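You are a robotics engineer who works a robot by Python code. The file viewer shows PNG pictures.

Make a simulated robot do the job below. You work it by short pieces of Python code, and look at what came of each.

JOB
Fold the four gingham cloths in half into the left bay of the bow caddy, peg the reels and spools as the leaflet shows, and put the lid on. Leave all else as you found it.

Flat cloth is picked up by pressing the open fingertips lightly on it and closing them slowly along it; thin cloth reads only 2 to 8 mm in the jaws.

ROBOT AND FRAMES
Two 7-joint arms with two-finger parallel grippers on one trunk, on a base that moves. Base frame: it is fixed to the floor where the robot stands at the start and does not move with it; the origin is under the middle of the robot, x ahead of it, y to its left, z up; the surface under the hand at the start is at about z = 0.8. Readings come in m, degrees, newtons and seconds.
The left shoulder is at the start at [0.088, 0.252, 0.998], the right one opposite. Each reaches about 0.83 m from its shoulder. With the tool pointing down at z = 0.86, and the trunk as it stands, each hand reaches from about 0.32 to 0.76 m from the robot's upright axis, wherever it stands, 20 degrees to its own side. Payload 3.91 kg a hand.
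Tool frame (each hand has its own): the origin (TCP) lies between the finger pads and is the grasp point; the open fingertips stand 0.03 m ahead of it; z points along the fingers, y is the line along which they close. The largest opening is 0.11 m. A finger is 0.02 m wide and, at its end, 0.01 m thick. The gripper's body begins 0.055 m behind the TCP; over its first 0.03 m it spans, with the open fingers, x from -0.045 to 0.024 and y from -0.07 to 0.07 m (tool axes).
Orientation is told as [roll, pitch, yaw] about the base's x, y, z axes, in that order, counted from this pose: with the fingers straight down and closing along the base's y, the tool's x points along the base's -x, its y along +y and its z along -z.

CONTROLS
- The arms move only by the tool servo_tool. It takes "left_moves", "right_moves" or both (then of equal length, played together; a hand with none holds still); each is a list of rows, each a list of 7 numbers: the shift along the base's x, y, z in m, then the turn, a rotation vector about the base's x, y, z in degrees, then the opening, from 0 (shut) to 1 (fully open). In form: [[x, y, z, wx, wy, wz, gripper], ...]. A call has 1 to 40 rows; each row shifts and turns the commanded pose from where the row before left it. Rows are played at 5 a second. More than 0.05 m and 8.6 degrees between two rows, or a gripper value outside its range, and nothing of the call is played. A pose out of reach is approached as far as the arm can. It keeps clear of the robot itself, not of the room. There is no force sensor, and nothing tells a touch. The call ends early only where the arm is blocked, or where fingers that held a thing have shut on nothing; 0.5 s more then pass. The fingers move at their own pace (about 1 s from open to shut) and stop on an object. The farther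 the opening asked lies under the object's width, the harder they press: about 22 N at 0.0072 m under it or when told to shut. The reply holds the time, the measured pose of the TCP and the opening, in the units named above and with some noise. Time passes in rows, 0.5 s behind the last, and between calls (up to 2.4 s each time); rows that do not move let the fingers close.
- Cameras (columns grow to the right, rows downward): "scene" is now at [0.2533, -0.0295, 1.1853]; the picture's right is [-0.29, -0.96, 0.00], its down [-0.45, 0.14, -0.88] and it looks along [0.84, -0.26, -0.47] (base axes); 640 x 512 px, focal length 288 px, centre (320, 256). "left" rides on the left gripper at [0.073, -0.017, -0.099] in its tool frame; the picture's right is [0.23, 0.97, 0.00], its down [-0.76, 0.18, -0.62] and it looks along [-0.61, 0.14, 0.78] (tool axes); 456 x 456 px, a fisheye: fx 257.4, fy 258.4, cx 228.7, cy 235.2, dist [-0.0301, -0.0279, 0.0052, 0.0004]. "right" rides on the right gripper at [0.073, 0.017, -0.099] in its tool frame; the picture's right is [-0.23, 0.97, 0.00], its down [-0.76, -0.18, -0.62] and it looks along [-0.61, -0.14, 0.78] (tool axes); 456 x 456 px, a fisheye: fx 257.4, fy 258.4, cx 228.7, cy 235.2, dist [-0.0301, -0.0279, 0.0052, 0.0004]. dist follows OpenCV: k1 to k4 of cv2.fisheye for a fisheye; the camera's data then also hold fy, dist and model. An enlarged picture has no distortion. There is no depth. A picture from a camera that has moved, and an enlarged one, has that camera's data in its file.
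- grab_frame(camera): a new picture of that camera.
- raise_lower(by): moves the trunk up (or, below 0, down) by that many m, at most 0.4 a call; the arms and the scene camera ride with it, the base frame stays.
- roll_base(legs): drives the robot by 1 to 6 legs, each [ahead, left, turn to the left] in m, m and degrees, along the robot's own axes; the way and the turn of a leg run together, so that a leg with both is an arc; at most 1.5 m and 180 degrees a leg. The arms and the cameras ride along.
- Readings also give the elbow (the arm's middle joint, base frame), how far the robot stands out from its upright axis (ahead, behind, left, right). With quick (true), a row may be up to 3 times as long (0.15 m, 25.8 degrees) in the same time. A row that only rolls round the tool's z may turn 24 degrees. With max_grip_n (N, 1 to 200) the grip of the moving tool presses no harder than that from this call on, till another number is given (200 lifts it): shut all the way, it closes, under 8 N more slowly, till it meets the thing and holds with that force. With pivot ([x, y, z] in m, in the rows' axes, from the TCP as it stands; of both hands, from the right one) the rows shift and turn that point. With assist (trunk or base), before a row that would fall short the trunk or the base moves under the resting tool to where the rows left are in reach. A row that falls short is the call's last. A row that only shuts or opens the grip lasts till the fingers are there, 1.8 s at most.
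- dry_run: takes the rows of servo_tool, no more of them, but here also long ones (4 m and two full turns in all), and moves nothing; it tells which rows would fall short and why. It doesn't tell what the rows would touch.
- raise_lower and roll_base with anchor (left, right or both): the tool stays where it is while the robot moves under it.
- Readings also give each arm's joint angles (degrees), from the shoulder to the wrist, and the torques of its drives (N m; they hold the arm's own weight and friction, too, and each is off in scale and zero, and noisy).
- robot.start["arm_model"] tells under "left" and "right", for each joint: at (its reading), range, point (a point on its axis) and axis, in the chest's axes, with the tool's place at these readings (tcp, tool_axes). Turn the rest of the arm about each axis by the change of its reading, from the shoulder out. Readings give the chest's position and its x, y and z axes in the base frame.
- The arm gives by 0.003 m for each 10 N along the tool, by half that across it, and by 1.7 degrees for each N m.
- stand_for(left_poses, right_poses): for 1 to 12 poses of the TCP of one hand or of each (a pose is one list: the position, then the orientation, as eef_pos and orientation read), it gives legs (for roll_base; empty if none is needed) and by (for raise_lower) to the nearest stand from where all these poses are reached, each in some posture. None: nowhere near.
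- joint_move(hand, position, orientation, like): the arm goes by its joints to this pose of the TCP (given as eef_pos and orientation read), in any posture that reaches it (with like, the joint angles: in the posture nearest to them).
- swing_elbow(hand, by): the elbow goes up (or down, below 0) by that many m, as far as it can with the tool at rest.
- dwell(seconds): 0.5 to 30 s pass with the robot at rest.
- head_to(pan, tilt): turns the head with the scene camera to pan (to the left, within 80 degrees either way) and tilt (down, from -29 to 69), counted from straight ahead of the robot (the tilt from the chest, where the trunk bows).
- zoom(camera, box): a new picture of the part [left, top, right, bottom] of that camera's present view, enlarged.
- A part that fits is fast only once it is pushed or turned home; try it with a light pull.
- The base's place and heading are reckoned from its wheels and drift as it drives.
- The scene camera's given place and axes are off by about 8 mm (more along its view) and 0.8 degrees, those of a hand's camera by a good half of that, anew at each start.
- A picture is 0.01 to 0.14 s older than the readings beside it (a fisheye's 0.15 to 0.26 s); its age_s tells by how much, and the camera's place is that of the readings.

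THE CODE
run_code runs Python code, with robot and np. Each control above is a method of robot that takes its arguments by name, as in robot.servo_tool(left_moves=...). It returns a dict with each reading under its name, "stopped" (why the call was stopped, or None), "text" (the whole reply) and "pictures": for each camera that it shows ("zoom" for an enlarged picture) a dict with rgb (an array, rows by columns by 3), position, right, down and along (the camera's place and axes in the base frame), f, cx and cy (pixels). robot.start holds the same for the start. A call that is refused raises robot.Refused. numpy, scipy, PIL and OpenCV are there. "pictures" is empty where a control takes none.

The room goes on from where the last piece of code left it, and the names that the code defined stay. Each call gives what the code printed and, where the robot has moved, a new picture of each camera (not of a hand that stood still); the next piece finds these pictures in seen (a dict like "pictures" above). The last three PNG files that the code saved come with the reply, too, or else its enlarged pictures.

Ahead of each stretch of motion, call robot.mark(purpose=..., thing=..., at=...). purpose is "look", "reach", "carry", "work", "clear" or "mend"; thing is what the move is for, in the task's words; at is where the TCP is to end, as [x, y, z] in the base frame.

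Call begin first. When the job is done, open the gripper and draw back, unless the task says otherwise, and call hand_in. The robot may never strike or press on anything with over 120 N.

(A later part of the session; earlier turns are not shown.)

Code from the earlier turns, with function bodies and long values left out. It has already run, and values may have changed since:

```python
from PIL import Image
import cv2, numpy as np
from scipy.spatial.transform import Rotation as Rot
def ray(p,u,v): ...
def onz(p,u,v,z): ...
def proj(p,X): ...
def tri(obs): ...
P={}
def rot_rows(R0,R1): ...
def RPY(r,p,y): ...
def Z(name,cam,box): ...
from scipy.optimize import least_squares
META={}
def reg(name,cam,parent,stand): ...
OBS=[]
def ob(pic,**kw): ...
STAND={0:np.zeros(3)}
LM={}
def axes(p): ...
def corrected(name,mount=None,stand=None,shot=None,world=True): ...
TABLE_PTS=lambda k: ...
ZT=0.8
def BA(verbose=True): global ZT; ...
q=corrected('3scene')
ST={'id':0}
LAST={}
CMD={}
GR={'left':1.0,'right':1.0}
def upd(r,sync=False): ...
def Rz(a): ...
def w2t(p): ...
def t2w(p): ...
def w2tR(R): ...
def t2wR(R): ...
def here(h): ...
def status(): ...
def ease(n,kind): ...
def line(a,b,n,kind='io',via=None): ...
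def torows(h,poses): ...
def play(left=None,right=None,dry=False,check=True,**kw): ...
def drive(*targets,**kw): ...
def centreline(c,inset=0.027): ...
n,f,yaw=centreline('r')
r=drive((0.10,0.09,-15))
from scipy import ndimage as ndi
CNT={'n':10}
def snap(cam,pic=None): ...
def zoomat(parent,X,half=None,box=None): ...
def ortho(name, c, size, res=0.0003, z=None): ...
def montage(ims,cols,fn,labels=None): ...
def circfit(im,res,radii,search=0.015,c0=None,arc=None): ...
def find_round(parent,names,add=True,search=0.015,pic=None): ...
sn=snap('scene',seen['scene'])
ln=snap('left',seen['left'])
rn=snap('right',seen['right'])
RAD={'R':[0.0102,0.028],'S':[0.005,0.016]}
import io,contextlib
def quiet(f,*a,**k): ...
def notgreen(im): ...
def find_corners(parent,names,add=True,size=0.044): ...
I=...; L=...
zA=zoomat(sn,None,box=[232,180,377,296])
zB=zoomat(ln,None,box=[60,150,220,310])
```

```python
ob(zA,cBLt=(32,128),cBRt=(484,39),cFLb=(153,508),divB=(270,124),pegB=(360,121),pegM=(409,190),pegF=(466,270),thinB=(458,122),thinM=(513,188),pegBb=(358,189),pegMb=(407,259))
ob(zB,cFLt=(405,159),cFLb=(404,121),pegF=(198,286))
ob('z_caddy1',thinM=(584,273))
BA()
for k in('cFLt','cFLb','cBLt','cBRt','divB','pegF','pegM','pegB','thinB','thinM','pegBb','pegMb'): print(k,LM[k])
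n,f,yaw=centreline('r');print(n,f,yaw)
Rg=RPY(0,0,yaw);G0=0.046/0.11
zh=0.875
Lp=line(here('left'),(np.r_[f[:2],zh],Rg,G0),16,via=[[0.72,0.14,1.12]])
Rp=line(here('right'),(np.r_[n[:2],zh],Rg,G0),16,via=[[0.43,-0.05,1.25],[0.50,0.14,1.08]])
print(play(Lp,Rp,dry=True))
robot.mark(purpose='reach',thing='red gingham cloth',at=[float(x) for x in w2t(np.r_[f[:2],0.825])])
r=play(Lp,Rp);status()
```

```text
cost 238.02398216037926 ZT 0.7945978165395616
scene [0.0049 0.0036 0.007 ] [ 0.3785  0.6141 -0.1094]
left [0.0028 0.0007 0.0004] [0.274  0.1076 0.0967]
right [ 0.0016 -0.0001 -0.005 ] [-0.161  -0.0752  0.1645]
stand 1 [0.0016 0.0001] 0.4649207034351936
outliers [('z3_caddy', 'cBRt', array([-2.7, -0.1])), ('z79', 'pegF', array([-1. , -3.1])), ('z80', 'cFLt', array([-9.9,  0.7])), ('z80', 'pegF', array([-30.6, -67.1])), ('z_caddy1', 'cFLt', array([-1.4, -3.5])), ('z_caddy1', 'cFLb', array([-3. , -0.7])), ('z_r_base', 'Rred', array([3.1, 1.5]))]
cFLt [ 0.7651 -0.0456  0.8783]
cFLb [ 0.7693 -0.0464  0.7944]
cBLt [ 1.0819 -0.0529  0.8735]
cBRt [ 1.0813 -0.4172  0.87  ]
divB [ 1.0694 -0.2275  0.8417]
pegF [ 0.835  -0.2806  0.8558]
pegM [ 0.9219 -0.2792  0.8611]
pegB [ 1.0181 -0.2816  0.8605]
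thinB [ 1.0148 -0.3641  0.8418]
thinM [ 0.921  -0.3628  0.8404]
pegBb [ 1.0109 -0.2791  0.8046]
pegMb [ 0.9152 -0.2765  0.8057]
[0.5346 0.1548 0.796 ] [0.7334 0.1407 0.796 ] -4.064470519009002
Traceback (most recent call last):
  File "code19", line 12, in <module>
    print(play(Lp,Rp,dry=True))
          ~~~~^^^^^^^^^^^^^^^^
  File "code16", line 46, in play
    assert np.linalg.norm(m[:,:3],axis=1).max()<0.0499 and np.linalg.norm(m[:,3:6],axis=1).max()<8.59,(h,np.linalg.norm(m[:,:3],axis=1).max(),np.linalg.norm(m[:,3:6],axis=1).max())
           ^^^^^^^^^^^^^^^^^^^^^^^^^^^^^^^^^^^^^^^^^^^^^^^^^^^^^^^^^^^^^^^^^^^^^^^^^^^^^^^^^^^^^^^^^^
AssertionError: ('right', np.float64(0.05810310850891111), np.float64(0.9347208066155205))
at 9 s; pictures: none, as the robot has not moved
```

```python
OBS[:]=[o for o in OBS if not(o[0]==zB and o[1] in('cFLt','pegF'))]
ob(zB,pegM=(198,286),cFLt=(397,158))
BA()
for k in('cFLt','cFLb','cBLt','cBRt','divB','pegF','pegM','pegB','thinB','thinM','pegBb','pegMb'): print(k,LM[k])
from math import comb
def line(a,b,n,kind='io',via=None,rs=(0,1),gs=(0,1)):
    dR=(b[1]*a[1].inv()).as_rotvec(); C=np.array([a[0]]+list(via or [])+[b[0]],float);k=len(C)-1
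    t=np.linspace(0,1,200);B=sum(comb(k,i)*(t**i*(1-t)**(k-i))[:,None]*C[i] for i in range(k+1))
    S=np.r_[0,np.cumsum(np.linalg.norm(np.diff(B,axis=0),axis=1)+1e-12)];S/=S[-1];out=[]
    for s in ease(n,kind):
        p=np.array([np.interp(s,S,B[:,j]) for j in range(3)])
        u=np.clip((s-rs[0])/(rs[1]-rs[0]),0,1);g=np.clip((s-gs[0])/(gs[1]-gs[0]),0,1)
        out.append((p,Rot.from_rotvec(dR*u)*a[1],a[2]+(b[2]-a[2])*g))
    return out
n,f,yaw=centreline('r');print(n,f,yaw)
Rg=RPY(0,0,yaw)
Lp=line(here('left'),(np.r_[f[:2],zh],Rg,G0),19,via=[[0.72,0.14,1.12]],gs=(0,0.6))
Rp=line(here('right'),(np.r_[n[:2],zh],Rg,G0),19,via=[[0.43,-0.05,1.25],[0.50,0.14,1.08]],gs=(0,0.6))
print(play(Lp,Rp,dry=True))
robot.mark(purpose='reach',thing='red gingham cloth',at=[float(x) for x in w2t(np.r_[f[:2],0.825])])
r=play(Lp,Rp);status()
```

```text
cost 64.60454416189081 ZT 0.7939547398501418
scene [0.0047 0.0032 0.0071] [ 0.3491  0.6083 -0.1243]
left [0.0034 0.0011 0.0006] [0.2869 0.0808 0.0495]
right [ 0.0015  0.0004 -0.0047] [-0.1494 -0.0701  0.141 ]
stand 1 [0.0019 0.0002] 0.4600289376064151
outliers [('z3_caddy', 'cBRt', array([-2.8, -0.2])), ('z_caddy1', 'cFLt', array([-1.3, -3.5])), ('z_caddy1', 'cFLb', array([-3.5, -0.6])), ('z_r_base', 'Rred', array([3.1, 1.5]))]
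cFLt [ 0.7645 -0.0454  0.8789]
cFLb [ 0.7701 -0.0461  0.7939]
cBLt [ 1.0809 -0.0525  0.874 ]
cBRt [ 1.0787 -0.4155  0.8713]
divB [ 1.0677 -0.2268  0.8425]
pegF [ 0.8247 -0.2756  0.8625]
pegM [ 0.9205 -0.2782  0.862 ]
pegB [ 1.0165 -0.2807  0.8614]
thinB [ 1.0129 -0.3628  0.8429]
thinM [ 0.9193 -0.3616  0.8417]
pegBb [ 1.0093 -0.2782  0.8056]
pegMb [ 0.9139 -0.2756  0.8067]
[0.5351 0.1552 0.7954] [0.7342 0.1411 0.7953] -4.056203521955635
right hand would fall short: row 7, 8, 9, 10, 11, 12, 13, 14, 15, 16, 17, 19 (row 7: joint 2 at its end (1 is at the shoulder); short by 0.007 m and 0.0 degrees; another posture of the arm reaches the last pose; with assist the robot looks for a place from which the rows are in reach)
Traceback (most recent call last):
  File "code20", line 22, in <module>
    r=play(Lp,Rp);status()
  File "code16", line 50, in play
    assert 'every row is in reach' in t,t
           ^^^^^^^^^^^^^^^^^^^^^^^^^^^^
AssertionError: right hand would fall short: row 7, 8, 9, 10, 11, 12, 13, 14, 15, 16, 17, 19 (row 7: joint 2 at its end (1 is at the shoulder); short by 0.007 m and 0.0 degrees; another posture of the arm reaches the last pose; with assist the robot looks for a place from which the rows are in reach)
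at 9 s; pictures: scene
```

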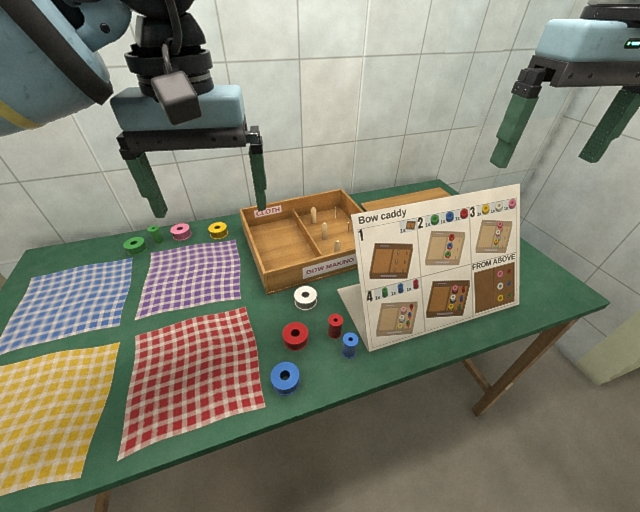

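```python
AM=robot.start['arm_model']
def fk(h,q):
    m=AM[h];R=np.eye(3);t=np.zeros(3);pts=[]
    for i in range(7):
        p=np.array(m['point'][i]);a=np.array(m['axis'][i]);pts.append(R@p+t)
        Ri=Rot.from_rotvec(a/np.linalg.norm(a)*np.radians(q[i]-m['at'][i])).as_matrix()
        t=R@(p-Ri@p)+t;R=R@Ri
    return R@np.array(m['tcp'])+t,R@np.array(m['tool_axes']).T,np.array(pts)
T0=np.diag([-1.,1,-1])
def chest(base,up=0.2):
    bow=np.radians(np.interp(up,[0,0.2],[35.86,19.48]));c=np.array([np.interp(up,[0,0.2],[0.0721,0.0249]),0,np.interp(up,[0,0.2],[1.0094,1.2072])])
    R=Rz(np.radians(base[2]));return R.apply(c)+[base[0],base[1],0],R.as_matrix()@Rot.from_rotvec([0,bow,0]).as_matrix()
def fkw(h,q,base,up=0.2):
    c,A=chest(base,up);p,R,pts=fk(h,q);return A@p+c,A@R,pts@A.T+c
for h in('left','right'):
    p,R,pts=fkw(h,LAST[h+'_joint angles'],LAST['robot x, y, heading']);print(h,p,LAST[h+'_eef_pos'],pts[3],LAST[h+'_elbow'],Rot.from_matrix(R@T0.T).as_euler('xyz',degrees=True))
def ik(h,p,R,base,q0,ez=None,up=0.2,w0=1e-4):
    rg=np.array(AM[h]['range']);Rt=R.as_matrix()@T0
    def res(q):
        a,B,pts=fkw(h,q,base,up)
        return np.r_[a-p,0.2*Rot.from_matrix(B@Rt.T).as_rotvec(),0 if ez is None else 0.1*(pts[3,2]-ez),w0*np.radians(q-q0)]
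    s=least_squares(res,np.clip(q0,rg[:,0]+.1,rg[:,1]-.1),bounds=(rg[:,0],rg[:,1]),x_scale=50);return s.x,np.linalg.norm(s.fun[:6]),fkw(h,s.x,base,up)[2][3]
seeds={'right':[[100,20,70,70,80,90,-80],[100,20,70,70,-100,-90,100],[100,20,-70,70,80,90,0],[100,20,-70,70,-100,-90,0],[100,20,-70,70,100,-90,0],[100,20,-70,70,-80,90,0]]}
for s in seeds['right']:
    q,e,el=ik('right',np.r_[n[:2],0.875],Rg,(0.1,0.09,-15.4),np.array(s,float),1.25);print(np.round(q),round(e,4),el)
```

```text
left [0.5934 0.0201 1.2088] [0.5937, 0.0212, 1.2084] [0.5351 0.3008 1.2819] [0.535, 0.302, 1.2821] [ -0.1926  -0.3026 -15.9097]
right [ 0.4544 -0.3553  1.26  ] [0.4562, -0.3548, 1.26] [ 0.1503 -0.3945  1.4296] [0.152, -0.395, 1.4301] [  0.3583   0.5891 -15.8621]
[ 88. -23. 147.   2.  62.  84. 172.] 0.2087 [ 0.3766 -0.1284  1.0607]
[ 114.  -23.  147.  143.  -60. -111.  172.] 0.462 [ 0.4083 -0.1371  1.2025]
[ 111.  -23. -119.   64.  -75.   64. -108.] 0.0017 [ 0.402  -0.0948  1.1931]
[ 111.  -23. -119.   64.  105.  -64.   72.] 0.0017 [ 0.402  -0.0948  1.193 ]
[ 111.  -23. -119.   64.  105.  -64.   72.] 0.0017 [ 0.402  -0.0948  1.193 ]
[ 111.  -23. -119.   64.  -75.   64. -108.] 0.0017 [ 0.402  -0.0948  1.1931]
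at 9 s; pictures: none, as the robot has not moved
```

```python
TL=LM['lfTL'].copy();e_l=(LM['lfBR']-LM['lfBL']);TR=TL+e_l
def leafdist(X):
    X=np.atleast_2d(X);u=np.linspace(0,1,25)[:,None,None];v=np.linspace(0,1,18)[None,:,None]
    S=(LM['lfBL']+u*e_l+v*(TL-LM['lfBL'])).reshape(-1,3)
    return np.linalg.norm(X[:,None]-S[None],axis=2).min()
def armpts(h,q,base,up=0.2):
    p,R,pts=fkw(h,q,base,up);t=np.linspace(0,1,12)[:,None]
    return np.vstack([pts[1]+t*(pts[3]-pts[1]),pts[3]+t*(pts[5]-pts[3]),pts[5]+t*(p-pts[5])])
for nm,base,p in(('A',(0.1,0.09,-15.4),[0.535,0.155,0.826]),('A+',(0.1,0.09,-15.4),[0.55,0.2,1.0]),('B',(0.36,-0.155,-15),[0.81,-0.03,0.95]),('C',(0.36,-0.155,-15),[0.81,-0.18,0.85])):
    for ez in(1.1,1.15,1.2,1.25):
        q,e,el=ik('right',np.array(p),RPY(0,0,0),base,np.array([80,20,-60,70,100,-80,60.]),ez);print('R',nm,np.round(q),round(e,4),el,'leaf',round(leafdist(armpts('right',q,base)),3))
for nm,base,p in(('A',(0.1,0.09,-15.4),[0.734,0.141,0.826]),('B',(0.36,-0.155,-15),[1.01,-0.03,0.95]),('C',(0.36,-0.155,-15),[1.01,-0.18,0.85])):
    for ez in(1.1,1.15,1.2):
        q,e,el=ik('left',np.array(p),RPY(0,0,0),base,np.array(LAST['left_joint angles']),ez);print('L',nm,np.round(q),round(e,4),el)
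```

```text
R A [  91.  -20. -104.   58.   79.  -75.   66.] 0.0 [ 0.3879 -0.103   1.1   ] leaf 0.283
R A [ 100.  -23. -116.   58.   95.  -66.   67.] 0.0004 [ 0.3955 -0.0923  1.1382] leaf 0.297
R A [ 101.  -23. -118.   59.   96.  -65.   67.] 0.0018 [ 0.3965 -0.0929  1.1429] leaf 0.298
R A [ 102.  -23. -119.   59.   97.  -64.   67.] 0.0032 [ 0.3973 -0.0934  1.1471] leaf 0.298
R A+ [104. -23. -85.  61.  82. -91.  68.] 0.0136 [ 0.4001 -0.0907  1.1745] leaf 0.317
R A+ [106. -23. -88.  61.  85. -89.  68.] 0.0133 [ 0.4007 -0.0908  1.1837] leaf 0.321
R A+ [108. -23. -90.  61.  89. -87.  68.] 0.0132 [ 0.4011 -0.0908  1.1933] leaf 0.325
R A+ [110. -23. -93.  61.  92. -85.  68.] 0.0134 [ 0.4012 -0.0909  1.2028] leaf 0.329
R B [ 98. -23. -88.  61.  78. -86.  69.] 0.0219 [ 0.6572 -0.3324  1.1444] leaf 0.084
R B [100. -23. -90.  61.  80. -85.  69.] 0.0219 [ 0.6583 -0.3327  1.1505] leaf 0.09
R B [101. -23. -92.  61.  82. -83.  69.] 0.0219 [ 0.6593 -0.3329  1.1568] leaf 0.095
R B [103. -23. -93.  61.  84. -82.  69.] 0.0221 [ 0.6601 -0.3332  1.1629] leaf 0.101
R C [ 92.  -4. -97.  73.  75. -80.  65.] 0.0 [ 0.6543 -0.4396  1.1   ] leaf 0.038
R C [ 102.   -7. -111.   73.   89.  -69.   66.] 0.0 [ 0.6667 -0.4302  1.15  ] leaf 0.077
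R C [ 112.  -12. -125.   73.  105.  -57.   65.] 0.0 [ 0.6711 -0.4044  1.2   ] leaf 0.098
R C [ 123.  -22. -143.   73.  131.  -43.   55.] 0.0 [ 0.6623 -0.3513  1.25  ] leaf 0.105
L A [  91.   25.  -89.   60. -101.   75. -129.] 0.0 [0.5262 0.3532 1.1   ]
L A [ 103.   23. -115.   60.  -81.   63. -128.] 0.0 [0.539  0.3392 1.15  ]
L A [ 114.   15. -143.   60.  -54.   50. -135.] 0.0 [0.5425 0.2983 1.2   ]
L B [  86.   34.  -58.   71. -114.  100. -135.] 0.0 [0.7739 0.1648 1.1   ]
L B [  98.   37.  -81.   71.  -99.   89. -132.] 0.0 [0.7821 0.1779 1.15  ]
L B [ 111.   37. -104.   71.  -85.   78. -132.] 0.0 [0.7871 0.1749 1.2   ]
L C [  91.    9.  -80.   40. -107.   80. -134.] 0.0 [0.7806 0.0176 1.1   ]
L C [ 103.    7. -117.   40.  -72.   67. -134.] 0.0 [0.7903 0.0068 1.15  ]
L C [ 111.    1. -147.   41.  -40.   58. -141.] 0.0004 [ 0.7862 -0.0221  1.1832]
at 9 s; pictures: none, as the robot has not moved
```

```python
def xmax(y,hd,up=0.2):
    hp=np.radians(hd+5);return 0.459+0.088*y-(0.04*np.cos(hp)+0.18*abs(np.sin(hp))+0.01)
def wristdist(h,p,R,base,up=0.2):
    c,A=chest(base,up);sh=c+A@np.array(AM[h]['point'][1]);return np.linalg.norm(np.array(p)+R.apply([0,0,0.19])-sh)
for hd in(-15,-22,-30):
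  for yb in(-0.14,-0.10,-0.06,-0.02):
    base=(xmax(yb,hd),yb,hd);s=f'hd {hd} yb {yb} xb {base[0]:.3f} | L dist {wristdist("left",[1.005,-0.18,0.85],RPY(0,0,0),base):.3f} lean12 {wristdist("left",[1.005,-0.18,0.85],RPY(0,-12,0),base):.3f} |'
    for p in([0.82,-0.045,0.955],[0.82,-0.18,0.85]):
        for ez in(1.15,1.2):
            q,e,el=ik('right',np.array(p),RPY(0,0,0),base,np.array([100,-10,-100,70,90,-70,60.]),ez)
            s+=f' e{e:.3f} j2 {q[1]:.0f} j4 {q[3]:.0f} ez {el[2]:.2f} leaf {leafdist(armpts("right",q,base)):.3f};'
    print(s)
```

```text
hd -15 yb -0.14 xb 0.366 | L dist 0.618 lean12 0.586 | e0.004 j2 -23 j4 58 ez 1.15 leaf 0.094; e0.004 j2 -23 j4 58 ez 1.17 leaf 0.112; e0.000 j2 -4 j4 74 ez 1.15 leaf 0.081; e0.000 j2 -10 j4 74 ez 1.20 leaf 0.104;
hd -15 yb -0.1 xb 0.370 | L dist 0.634 lean12 0.603 | e0.000 j2 -16 j4 66 ez 1.15 leaf 0.091; e0.000 j2 -17 j4 66 ez 1.20 leaf 0.134; e0.000 j2 2 j4 80 ez 1.15 leaf 0.080; e0.000 j2 -3 j4 80 ez 1.20 leaf 0.104;
hd -15 yb -0.06 xb 0.373 | L dist 0.652 lean12 0.621 | e0.000 j2 -9 j4 75 ez 1.15 leaf 0.092; e0.000 j2 -10 j4 75 ez 1.20 leaf 0.136; e0.000 j2 9 j4 84 ez 1.15 leaf 0.077; e0.000 j2 4 j4 84 ez 1.20 leaf 0.102;
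hd -15 yb -0.02 xb 0.377 | L dist 0.671 lean12 0.642 | e0.000 j2 -2 j4 82 ez 1.15 leaf 0.092; e0.000 j2 -3 j4 82 ez 1.20 leaf 0.136; e0.000 j2 15 j4 88 ez 1.15 leaf 0.072; e0.000 j2 10 j4 88 ez 1.20 leaf 0.099;
hd -22 yb -0.14 xb 0.346 | L dist 0.606 lean12 0.573 | e0.042 j2 -23 j4 62 ez 1.15 leaf 0.091; e0.042 j2 -23 j4 62 ez 1.16 leaf 0.093; e0.000 j2 -17 j4 57 ez 1.15 leaf 0.060; e0.000 j2 -23 j4 57 ez 1.20 leaf 0.081;
hd -22 yb -0.1 xb 0.349 | L dist 0.621 lean12 0.589 | e0.017 j2 -23 j4 58 ez 1.16 leaf 0.093; e0.017 j2 -23 j4 58 ez 1.16 leaf 0.098; e0.000 j2 -10 j4 64 ez 1.15 leaf 0.060; e0.000 j2 -16 j4 64 ez 1.20 leaf 0.085;
hd -22 yb -0.06 xb 0.353 | L dist 0.638 lean12 0.607 | e0.000 j2 -21 j4 59 ez 1.15 leaf 0.089; e0.000 j2 -22 j4 59 ez 1.20 leaf 0.125; e0.000 j2 -3 j4 69 ez 1.15 leaf 0.059; e0.000 j2 -9 j4 69 ez 1.20 leaf 0.084;
hd -22 yb -0.02 xb 0.356 | L dist 0.657 lean12 0.628 | e0.000 j2 -13 j4 67 ez 1.15 leaf 0.089; e0.000 j2 -14 j4 67 ez 1.20 leaf 0.126; e0.000 j2 3 j4 73 ez 1.15 leaf 0.056; e0.000 j2 -3 j4 73 ez 1.20 leaf 0.083;
hd -30 yb -0.14 xb 0.324 | L dist 0.590 lean12 0.557 | e0.087 j2 -23 j4 66 ez 1.15 leaf 0.081; e0.087 j2 -23 j4 66 ez 1.15 leaf 0.082; e0.022 j2 -23 j4 48 ez 1.10 leaf 0.014; e0.022 j2 -23 j4 48 ez 1.10 leaf 0.016;
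hd -30 yb -0.1 xb 0.328 | L dist 0.605 lean12 0.573 | e0.062 j2 -23 j4 63 ez 1.15 leaf 0.086; e0.062 j2 -23 j4 63 ez 1.15 leaf 0.087; e0.004 j2 -23 j4 43 ez 1.11 leaf 0.023; e0.006 j2 -23 j4 44 ez 1.12 leaf 0.029;
hd -30 yb -0.06 xb 0.331 | L dist 0.621 lean12 0.590 | e0.038 j2 -23 j4 59 ez 1.15 leaf 0.090; e0.038 j2 -23 j4 59 ez 1.16 leaf 0.092; e0.000 j2 -20 j4 47 ez 1.15 leaf 0.044; e0.001 j2 -23 j4 48 ez 1.17 leaf 0.056;
hd -30 yb -0.02 xb 0.335 | L dist 0.640 lean12 0.610 | e0.016 j2 -23 j4 55 ez 1.16 leaf 0.096; e0.016 j2 -23 j4 55 ez 1.16 leaf 0.101; e0.000 j2 -14 j4 52 ez 1.15 leaf 0.044; e0.000 j2 -22 j4 52 ez 1.20 leaf 0.067;
at 9 s; pictures: none, as the robot has not moved
```

```python
base=LAST['robot x, y, heading']
q0=np.array(LAST['right_joint angles'])
for tgt,ez in(([0.53,0.12,0.93],1.21),([0.50,0.05,1.0],1.25),([0.45,-0.1,1.08],1.28),([0.42,-0.2,1.12],1.3)):
    q1,e,el=ik('right',np.array(tgt),Rg,base,np.array([100,-10,-100,70,90,-70,60.]),ez);print(tgt,np.round(q1),round(e,4),el)
    for s in np.linspace(0,1,9):
        q=q0+(q1-q0)*s;p,R,pts=fkw('right',q,base);print('   ',p,'elb',pts[3],'tilt',round(np.degrees(np.arccos(-R[2,2]))),'leaf',round(leafdist(armpts('right',q,base)),3))
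```

```text
[0.53, 0.12, 0.93] [ 113.  -13. -109.   76.   98.  -72.   75.] 0.0 [ 0.4081 -0.1488  1.21  ]
    [ 0.4544 -0.3553  1.26  ] elb [ 0.1503 -0.3945  1.4296] tilt 1 leaf 0.284
    [ 0.3835 -0.4923  1.2312] elb [ 0.056  -0.4511  1.3695] tilt 13 leaf 0.312
    [ 0.3412 -0.5497  1.1301] elb [ 0.0097 -0.4841  1.2685] tilt 26 leaf 0.295
    [ 0.3683 -0.5157  1.0096] elb [ 0.0278 -0.4917  1.1589] tilt 39 leaf 0.216
    [ 0.4472 -0.4013  0.9292] elb [ 0.1044 -0.4721  1.0763] tilt 48 leaf 0.117
    [ 0.5235 -0.238   0.9097] elb [ 0.213  -0.4247  1.045 ] tilt 51 leaf 0.053
    [ 0.5545 -0.0712  0.9252] elb [ 0.3181 -0.3508  1.0696] tilt 44 leaf 0.076
    [0.5434 0.0558 0.9361] elb [ 0.3886 -0.2558  1.1341] tilt 26 leaf 0.2
    [0.53 0.12 0.93] elb [ 0.4081 -0.1488  1.21  ] tilt 1 leaf 0.297
[0.5, 0.05, 1.0] [ 119.    2. -102.   95.   99.  -78.   80.] 0.0 [ 0.3971 -0.2347  1.25  ]
    [ 0.4544 -0.3553  1.26  ] elb [ 0.1503 -0.3945  1.4296] tilt 1 leaf 0.284
    [ 0.3831 -0.4746  1.2406] elb [ 0.057  -0.4449  1.3798] tilt 10 leaf 0.319
    [ 0.341  -0.5249  1.1616] elb [ 0.0072 -0.4779  1.2913] tilt 22 leaf 0.312
    [ 0.3609 -0.4999  1.0667] elb [ 0.0168 -0.4924  1.1926] tilt 34 leaf 0.251
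    [ 0.4281 -0.4079  1.0039] elb [ 0.0823 -0.4865  1.1158] tilt 43 leaf 0.169
    [ 0.4967 -0.2718  0.9904] elb [ 0.1823 -0.4576  1.0846] tilt 46 leaf 0.113
    [ 0.5277 -0.126   1.0054] elb [ 0.2857 -0.4044  1.1061] tilt 39 leaf 0.126
    [ 0.5184 -0.0091  1.0134] elb [ 0.3633 -0.3283  1.1692] tilt 24 leaf 0.22
    [0.5  0.05 1.  ] elb [ 0.3971 -0.2347  1.25  ] tilt 1 leaf 0.289
[0.45, -0.1, 1.08] [125.  30. -95. 117. 104. -87.  74.] 0.0 [ 0.3174 -0.3785  1.28  ]
    [ 0.4544 -0.3553  1.26  ] elb [ 0.1503 -0.3945  1.4296] tilt 1 leaf 0.284
    [ 0.3819 -0.4514  1.2539] elb [ 0.0605 -0.4331  1.3974] tilt 7 leaf 0.329
    [ 0.3325 -0.4948  1.2026] elb [ 0.0037 -0.4627  1.3312] tilt 15 leaf 0.342
    [ 0.3307 -0.4843  1.1351] elb [-0.0064 -0.4836  1.2517] tilt 25 leaf 0.311
    [ 0.3695 -0.4267  1.0847] elb [ 0.0312 -0.4943  1.1835] tilt 33 leaf 0.258
    [ 0.4197 -0.3364  1.0669] elb [ 0.1041 -0.492   1.1475] tilt 35 leaf 0.212
    [ 0.4526 -0.2349  1.0727] elb [ 0.191  -0.4732  1.1547] tilt 31 leaf 0.194
    [ 0.4585 -0.1483  1.0812] elb [ 0.2684 -0.4354  1.2033] tilt 19 leaf 0.206
    [ 0.45 -0.1   1.08] elb [ 0.3174 -0.3785  1.28  ] tilt 1 leaf 0.232
[0.42, -0.2, 1.12] [134.  48. -98. 122. 109. -90.  61.] 0.0 [ 0.2292 -0.4423  1.3   ]
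    [ 0.4544 -0.3553  1.26  ] elb [ 0.1503 -0.3945  1.4296] tilt 1 leaf 0.284
    [ 0.3799 -0.4436  1.2642] elb [ 0.0602 -0.4248  1.4082] tilt 5 leaf 0.337
    [ 0.3239 -0.4868  1.227 ] elb [-0.0022 -0.4501  1.3542] tilt 13 leaf 0.362
    [ 0.3095 -0.4853  1.1709] elb [-0.0239 -0.4713  1.2851] tilt 21 leaf 0.347
    [ 0.3341 -0.4449  1.1245] elb [-0.0029 -0.4877  1.2229] tilt 28 leaf 0.306
    [ 0.3749 -0.3776  1.1036] elb [ 0.0516 -0.4965  1.187 ] tilt 31 leaf 0.266
    [ 0.4076 -0.3006  1.1043] elb [ 0.1218 -0.4939  1.1891] tilt 27 leaf 0.243
    [ 0.4211 -0.235   1.1127] elb [ 0.187  -0.4766  1.2299] tilt 16 leaf 0.24
    [ 0.42 -0.2   1.12] elb [ 0.2292 -0.4423  1.3   ] tilt 1 leaf 0.248
at 9 s; pictures: none, as the robot has not moved
```

```python
tgt=np.array([0.43,-0.16,1.10])
q1,e,el=ik('right',tgt,Rg,base,np.array([125,30,-95,117,104,-87,74.]),1.29);print(np.round(q1),e,el)
robot.mark(purpose='reach',thing='red gingham cloth',at=[float(x) for x in w2t(np.r_[n[:2],0.825])])
r=robot.joint_move(hand='right',position=[float(x) for x in w2t(tgt)],orientation=[0,0,float(yaw)],like=[float(x) for x in q1]);upd(r,True);status()
Lp=line(here('left'),(np.r_[f[:2],zh],Rg,G0),14,via=[[0.72,0.14,1.12]],gs=(0,0.6))
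Rp=line(here('right'),(np.r_[n[:2],zh],Rg,G0),14,via=[[0.47,0.10,1.03]],gs=(0,0.6))
print(play(Lp,Rp,dry=True))
```

```text
[129.  41. -96. 121. 107. -88.  67.] 1.4633121595134633e-08 [ 0.2665 -0.4217  1.29  ]
left w [0.5958 0.0261 1.2082] ori [-0.1, -0.2, -15.7] err [0. 0. 0.] wid 0.11 elbow [0.5344 0.3065 1.2821] 
   q [122.2, 16.7, -73.7, 81.5, -80.2, 111.1, -111.7] tq [19.87, 0.19, 9.79, 0.06, 0.1, -0.2, -0.08]
right w [ 0.4304 -0.1595  1.0998] ori [-0.1, -0.2, -4.1] err [0. 0. 0.] wid 0.11 elbow [ 0.2723 -0.4248  1.2769] 
   q [126.1, 42.3, -92.4, 122.3, 105.0, -90.9, 68.3] tq [18.89, -1.93, 10.24, -3.27, -0.1, -0.15, 0.22]
t 15.4 base [0.101, 0.091, -15.8] chest [0.125, 0.084, 1.208]
every row is in reach
at 15 s; pictures: scene, right
```

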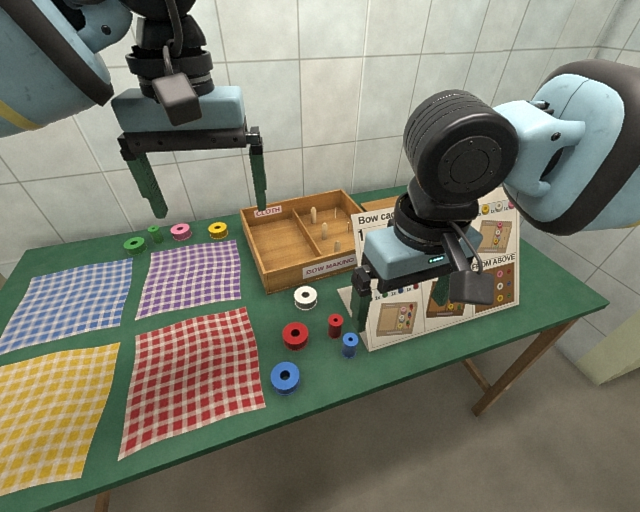

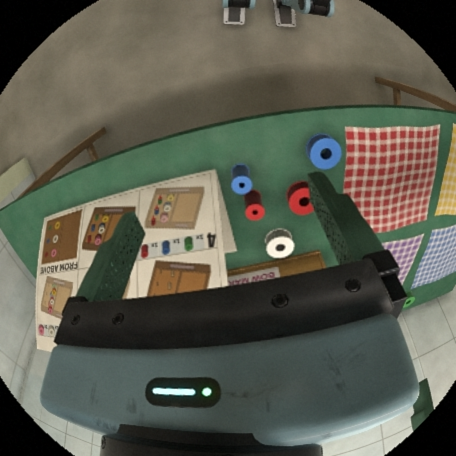

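```python
rn=snap('right',seen['right']);quiet(find_round,rn,['Rblue','Rwhite','Sred','Sblue']);quiet(find_corners,rn,['rNL','rNR','rFL'])
robot.mark(purpose='reach',thing='red gingham cloth',at=[float(x) for x in w2t(np.r_[f[:2],0.825])])
r=play(Lp,Rp);status()
```

```text
left w [0.7339 0.1416 0.8754] ori [0.2, 0.0, -4.5] err [-0.0003  0.0005  0.0004] wid 0.0468 elbow [0.5369 0.3655 1.1431] 
   q [99.4, 27.2, -97.0, 65.6, -93.7, 75.9, -129.5] tq [21.57, 0.57, 8.97, 1.69, 0.15, -0.17, 0.07]
right w [0.5345 0.1544 0.8756] ori [0.2, 0.2, -4.2] err [-0.0006 -0.0008  0.0006] wid 0.0468 elbow [ 0.3948 -0.1188  1.1019] 
   q [91.3, -16.9, -93.1, 65.2, 73.4, -84.7, 71.9] tq [19.89, -4.38, 9.47, 1.72, -0.13, 0.07, 0.2]
t 19.2 base [0.101, 0.091, -15.8] chest [0.1255, 0.0838, 1.2069]
at 19 s; pictures: scene, right, left, 284_zoom.png, 285_zoom.png, 286_zoom.png
```

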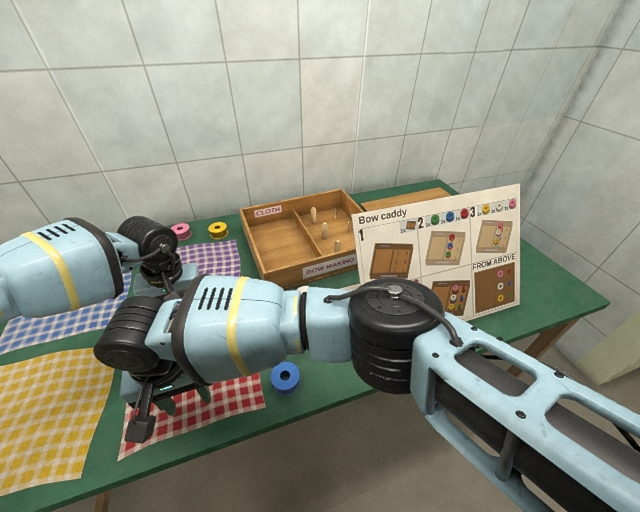

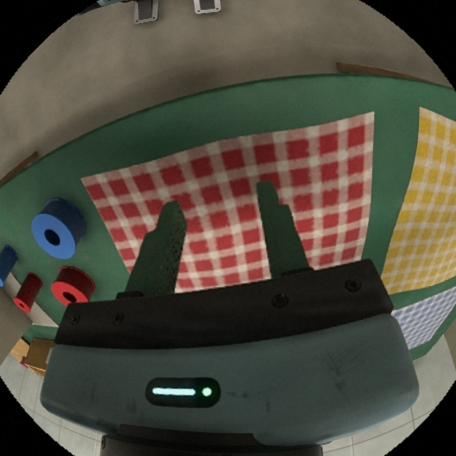

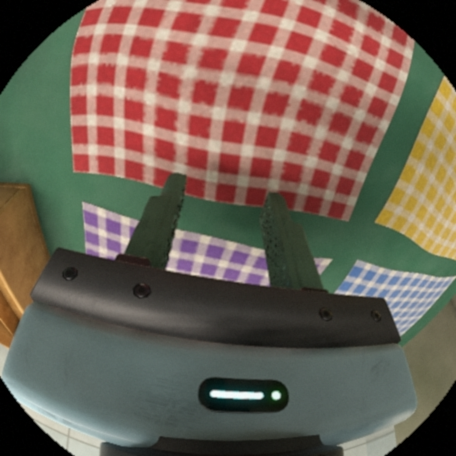

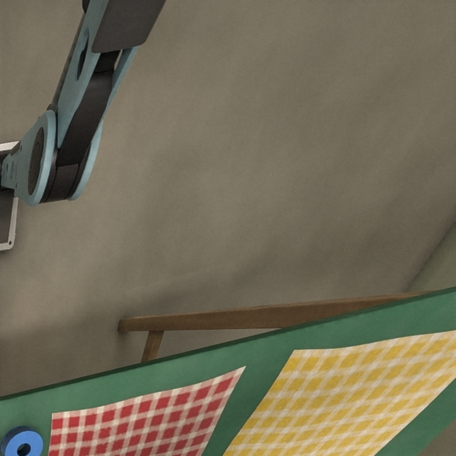

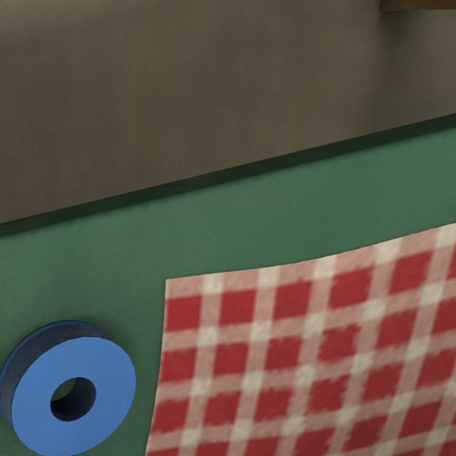

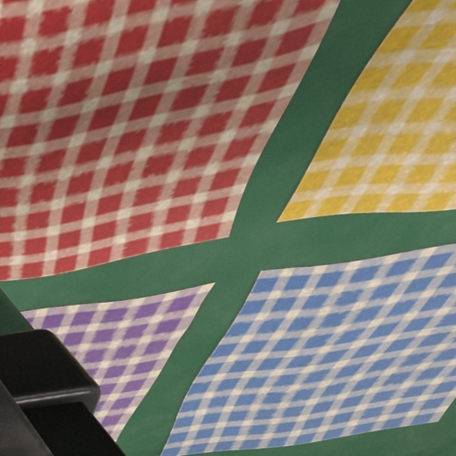

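```python
rn=snap('right',seen['right']);ln=snap('left',seen['left'])
I,L=find_corners(rn,['rNL','rNR','yNR'],size=0.03);a,b=find_corners(ln,['rFL','rFR','pNR','yFR'],size=0.03);I+=a;L+=b
a,b=find_round(rn,['Rblue']);I+=a;L+=b
BA()
montage(I,4,'m.png',L)
def draw(im,G,X,col=(255,255,0)):
    res=abs(G[0,0,0]-G[1,0,0]);pts=np.array([[(G[0,0,1]-x[1])/res,(G[0,0,0]-x[0])/res] for x in X])
    cv2.polylines(im,[(pts*16).astype(np.int32)],True,col,1,cv2.LINE_AA,4)
def footprint(im,G,h):
    p=t2w(LAST[h+'_eef_pos']);R=t2wR(RPY(*LAST[h+'_orientation']));w=LAST[h+'_width']/2
    for s in(-1,1): draw(im,G,[p+R.apply([x,s*y,0]) for x,y in((-.01,w),(.01,w),(.01,w+.01),(-.01,w+.01))],(0,255,255))
ims=[]
for h,par,c in(('left',ln,f),('right',rn,n)):
    im,G=ortho(par,[c[0],c[1],ZT+0.002],(0.14,0.32),0.0004);im=im.copy();footprint(im,G,h)
    n2,f2,_=centreline('r',0);draw(im,G,[n2,f2]);ims.append(im)
montage(ims,1,'a.png')
print(centreline('r'))
zf=zoomat(ln,None,box=[140,140,330,330]);Image.fromarray(P[zf]['rgb']).save('b.png')
```

```text
89right rNL off [-0.0004 -0.001 ]
89right rNR off [-0.0004 -0.0038]
89right yNR off [-0.0012 -0.0014]
90left rFL off [-0.001 -0.001]
90left rFR off [-0.0003 -0.0019]
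90left pNR off [-0.0006 -0.0007]
90left yFR off [-0.0011 -0.0015]
89right Rblue off [ 0.0003 -0.0046] rad [0.0104 0.0282] score 8.83
cost 68.80575962149206 ZT 0.7949068752305295
scene [0.0046 0.0031 0.0069] [ 0.3627  0.6042 -0.1495]
left [0.0036 0.0011 0.0002] [0.2624 0.0901 0.0475]
right [ 0.0023  0.0001 -0.0047] [-0.0965 -0.0152  0.2442]
stand 1 [0.0017 0.0007] 0.4424169618453369
outliers [('z3_caddy', 'cBRt', array([-2.8, -0.2])), ('z_caddy1', 'cFLt', array([-1.3, -3.5])), ('z_caddy1', 'cFLb', array([-3.4, -0.6])), ('z_r_base', 'Rred', array([3.1, 1.6]))]
(array([0.5346, 0.155 , 0.7964]), array([0.7332, 0.1409, 0.7966]), np.float64(-4.058696687620654))
at 19 s; pictures: m.png, a.png, b.png
```

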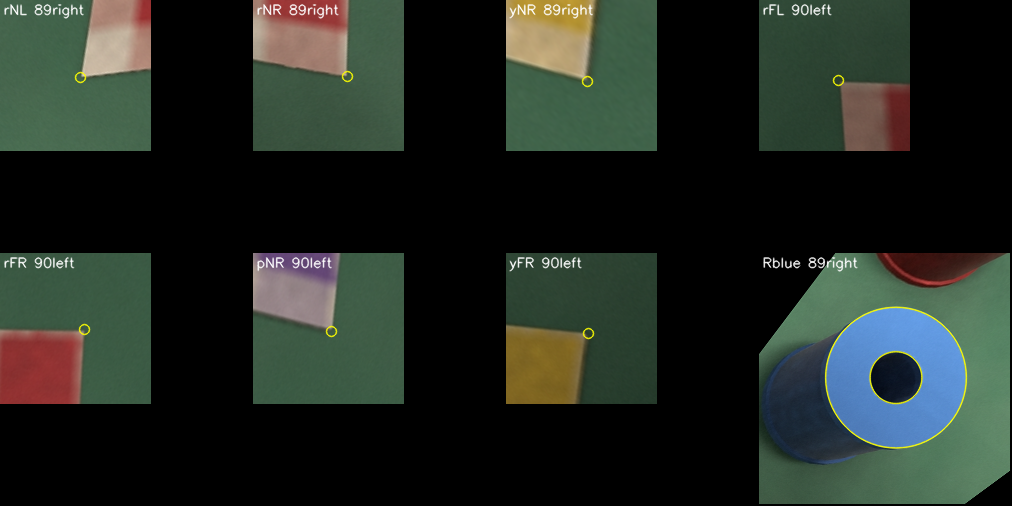

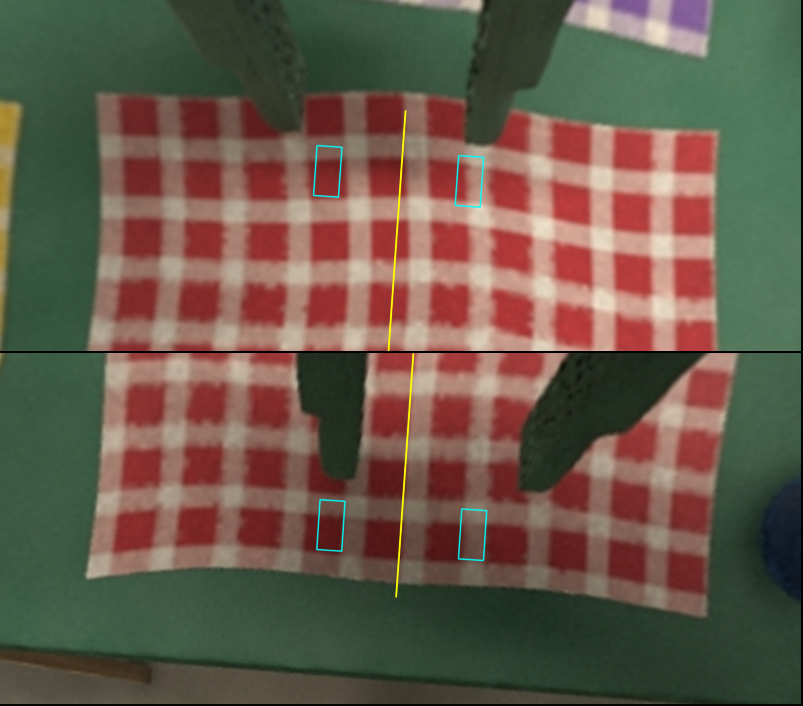

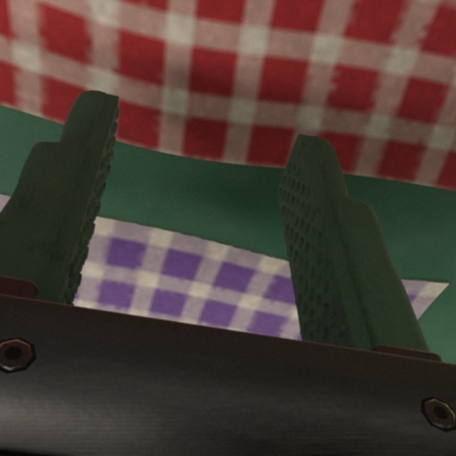

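```python
_zoom0=robot.zoom
pl=np.r_[f[:2]+[0,-0.0005],0.8265];pr=np.r_[n[:2]+[0,-0.002],0.8265]
r=play(line(here('left'),(pl,Rg,G0),5,'out'),line(here('right'),(pr,Rg,G0),5,'out'));status()
```

```text
left w [0.734  0.1402 0.8312] ori [-0.1, -0.2, -4.6] err [-0.0003 -0.0003  0.0047] wid 0.0443 elbow [0.533  0.3527 1.1178] 
   q [95.0, 24.8, -97.5, 60.3, -95.0, 71.6, -131.8] tq [15.95, 0.46, 4.59, 1.25, 0.08, -0.37, 0.04]
right w [0.5341 0.1532 0.8303] ori [0.4, -0.1, -4.6] err [-0.0009 -0.      0.0038] wid 0.045 elbow [ 0.3857 -0.1115  1.078 ] 
   q [86.6, -17.6, -95.5, 60.7, 70.2, -80.6, 69.9] tq [15.46, -5.29, 5.46, 0.77, 0.4, 0.02, 0.21]
t 20.7 base [0.101, 0.091, -15.8] chest [0.1239, 0.0841, 1.2072]
at 21 s; pictures: scene, right, left
```

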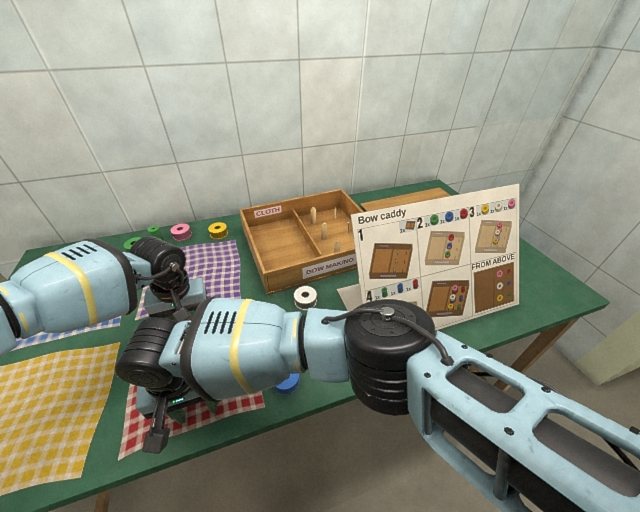

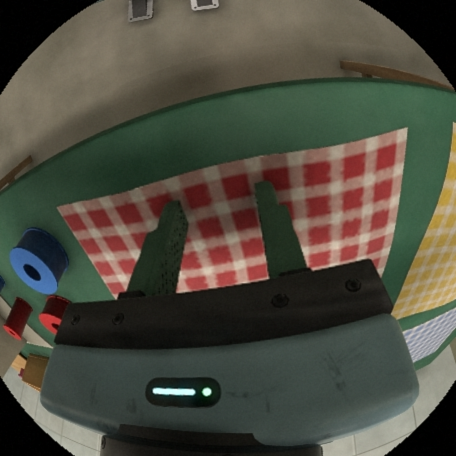

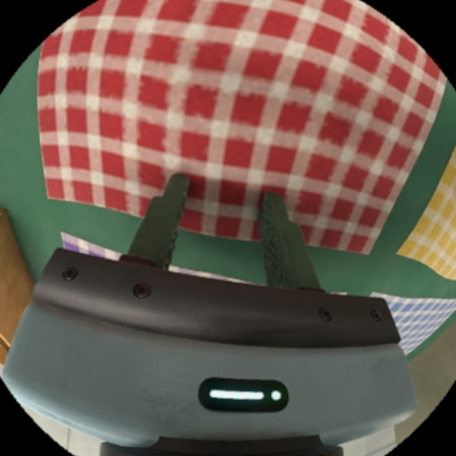

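```python
robot.mark(purpose='work',thing='pinch the red gingham cloth along its centre line',at=[float(x) for x in w2t(pl)])
def closing(h,dz,n=9):
    p,R,g=here(h);p=p+[0,0,dz]
    return [(p,R,g*(1-(i+1)/n)) for i in range(n)]+[(p,R,0)]
r=play(closing('left',0.0022),closing('right',0.0013),check=False);status()
```

```text
STOPPED stopped in row 2 (right hand): the held thing left the tool; the commanded pose is now the measured one
left w [0.7344 0.1406 0.8316] ori [-0.1, 0.0, -4.7] err [0. 0. 0.] wid 0.0369 elbow [0.5341 0.3539 1.119 ] 
   q [95.2, 25.0, -97.5, 60.7, -94.9, 71.9, -131.8] tq [21.37, 0.26, 8.81, 0.79, 0.17, -0.31, -0.1]
right w [0.5341 0.1541 0.8307] ori [0.5, 0.0, -4.5] err [0. 0. 0.] wid 0.035 elbow [ 0.3858 -0.1125  1.078 ] 
   q [86.7, -17.6, -95.4, 61.0, 70.2, -80.8, 70.0] tq [20.4, -5.66, 8.85, 1.41, -0.06, -0.12, 0.16]
t 22.2 base [0.101, 0.091, -15.8] chest [0.1254, 0.0839, 1.207]
at 22 s; pictures: scene, right, left
```

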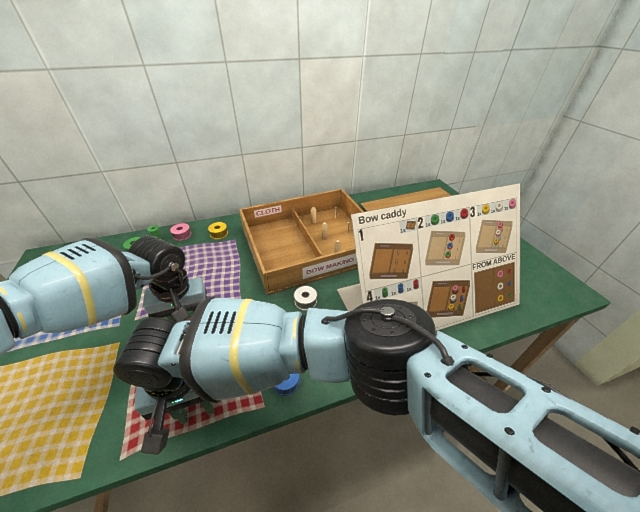

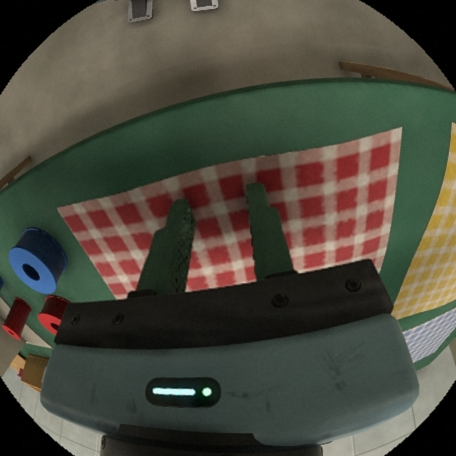

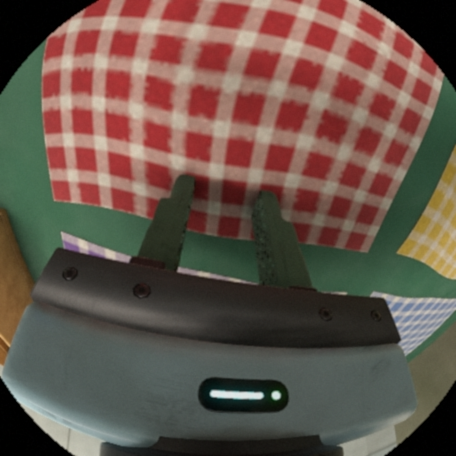

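```python
GR['left']=LAST['left_width']/0.11;GR['right']=LAST['right_width']/0.11
r=play(closing('left',-0.0022,7),closing('right',-0.0022,7),check=False);status()
```

```text
left w [0.7349 0.1392 0.8313] ori [-0.3, -0.4, -4.7] err [ 0.0004 -0.0014  0.0019] wid 0.0 elbow [0.5329 0.3539 1.1181] 
   q [95.1, 24.9, -97.4, 60.6, -95.2, 71.4, -131.7] tq [18.11, 1.07, 6.26, 1.3, 0.18, 0.1, -0.06]
right w [0.5343 0.1539 0.8304] ori [0.6, 0.3, -4.4] err [ 0.0002 -0.0002  0.0019] wid 0.0 elbow [ 0.3856 -0.1114  1.0771] 
   q [86.5, -17.7, -95.2, 60.5, 70.4, -80.7, 69.4] tq [18.82, -4.93, 7.73, 0.51, -0.41, 0.09, 0.13]
t 24.7 base [0.101, 0.091, -15.8] chest [0.1247, 0.0836, 1.2072]
at 25 s; pictures: scene, right, left
```

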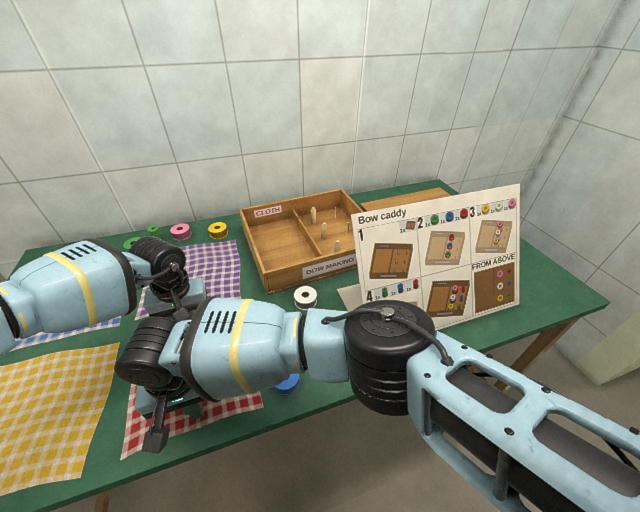

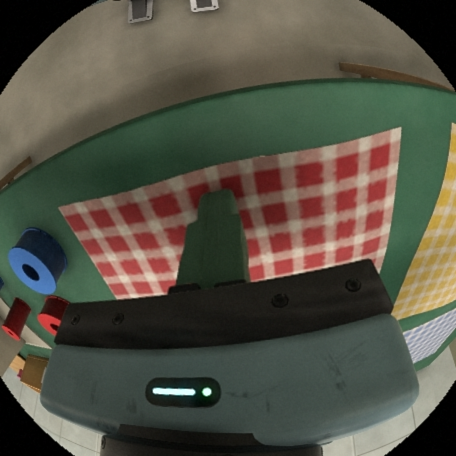

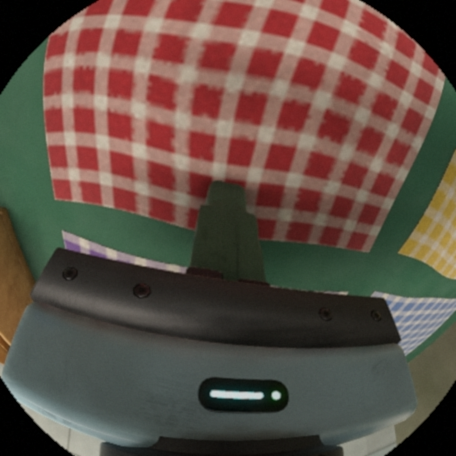

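```python
rn2=snap('right',seen['right']);ln2=snap('left',seen['left'])
ims=[]
for h,par,c in(('left',ln2,f),('right',rn2,n)):
    zz=zoomat(par,None,box=[40,30,420,410])
    im,G=ortho(zz,[c[0],c[1],ZT+0.003],(0.14,0.32),0.0004);im=im.copy();footprint(im,G,h)
    n2,f2,_=centreline('r',0);draw(im,G,[n2,f2]);draw(im,G,[LM['r'+k] for k in('NL','NR','FR','FL')]);ims.append(im)
montage(ims,1,'a.png')
za=zoomat(ln2,None,box=[160,130,290,260]);zb_=zoomat(rn2,None,box=[150,130,280,260])
montage([cv2.convertScaleAbs(P[k]['rgb'],alpha=1.6) for k in(za,zb_)],2,'b.png')
```

```text
at 25 s; pictures: a.png, b.png
```

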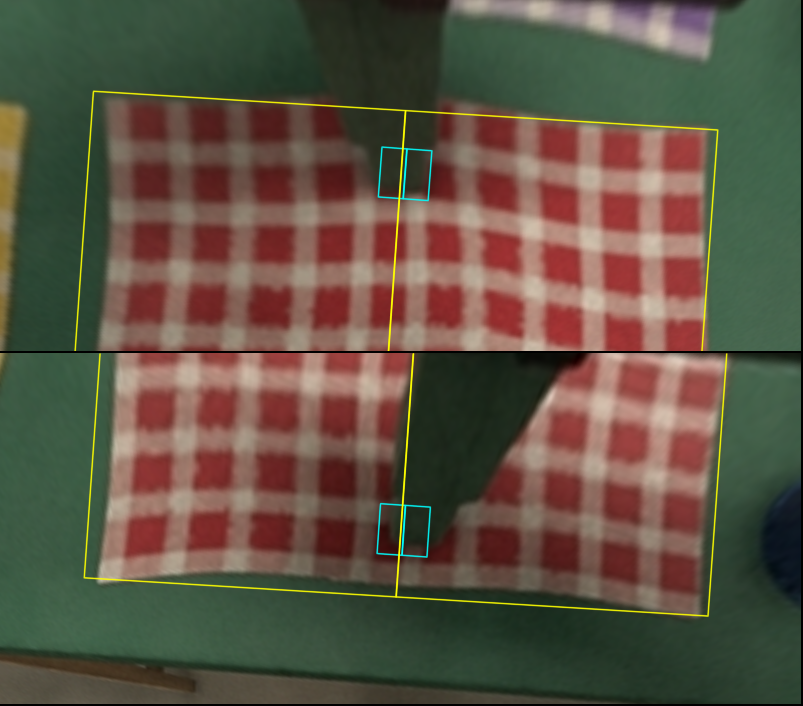

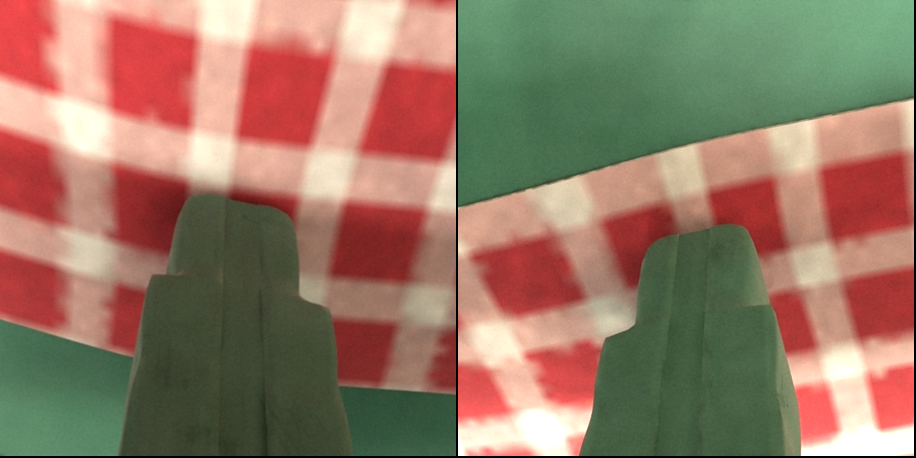

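```python
import matplotlib; matplotlib.use('Agg'); import matplotlib.pyplot as plt
def edge_curve(pics,a,b,z,half=0.02):
    a=np.array(a[:2]);b=np.array(b[:2]);Ln=np.linalg.norm(b-a);e=(b-a)/Ln;nn=np.array([-e[1],e[0]])
    s=np.arange(0,Ln,0.0005);t=np.arange(-half,half,0.0001)
    G=a+s[:,None,None]*e+t[None,:,None]*nn;G=np.concatenate([G,np.full(G.shape[:2]+(1,),z)],-1)
    uv=proj(corrected(pics),G.reshape(-1,3)).reshape(len(s),len(t),2).astype(np.float32)
    im=cv2.remap(P[pics]['rgb'].astype(np.float32),uv[...,0],uv[...,1],cv2.INTER_CUBIC)
    fch=(im[...,0]-im[...,1])/(im.sum(-1)+20)
    m=ndi.gaussian_filter(fch,(1,2))>-0.06
    return s,t,m,im
fig,ax=plt.subplots(4,1,figsize=(12,11))
zn_=zoomat(rn2,None,box=[50,100,250,300]);zn2=zoomat(rn2,None,box=[215,60,415,260])
for k,pic in enumerate((zn_,zn2)):
    s,t,m,im=edge_curve(pic,LM['rNL'],LM['rNR'],ZT+0.003)
    y=t[m.argmax(1)];ok=m.any(1)
    ax[0].plot(s[ok]*1000,y[ok]*1000,'.',ms=2);ax[1].plot(s[ok]*1000,np.gradient(ndi.gaussian_filter1d(y[ok],3),0.0005),'.',ms=2)
ax[1].set_ylim(-.3,.3);ax[0].set_ylim(-5,12)
# displacement across the cloth, before/after, from the left camera
zz=zoomat(ln2,None,box=[40,0,420,260])
c=[0.69,0.143,ZT+0.003];A,G=ortho(ln,c,(0.04,0.27),0.0002);B,_=ortho(ln2,c,(0.04,0.27),0.0002)
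pa=A[...,1].astype(float).mean(0);pb=B[...,1].astype(float).mean(0);yy=(G[0,:,1]-0.143)*1000
ax[2].plot(yy,pa);ax[2].plot(yy,pb)
def edges(p):
    g=ndi.gaussian_filter1d(p,4,order=1);from scipy.signal import find_peaks
    i,_=find_peaks(np.abs(g),height=0.3*np.percentile(np.abs(g),97),distance=25);return yy[i]
ea,eb=edges(pa),edges(pb);print(ea,eb)
if len(ea)==len(eb): ax[3].plot(ea,eb-ea,'o-')
for a_ in ax:a_.grid()
plt.savefig('a.png',dpi=80);plt.close()
Image.fromarray(P[zz]['rgb']).save('b.png');Image.fromarray(P[zn2]['rgb']).save('c.png')
```

```text
Traceback (most recent call last):
  File "code32", line 2, in <module>
    import matplotlib; matplotlib.use('Agg'); import matplotlib.pyplot as plt
    ^^^^^^^^^^^^^^^^^
ModuleNotFoundError: No module named 'matplotlib'
at 25 s; pictures: none, as the robot has not moved
```

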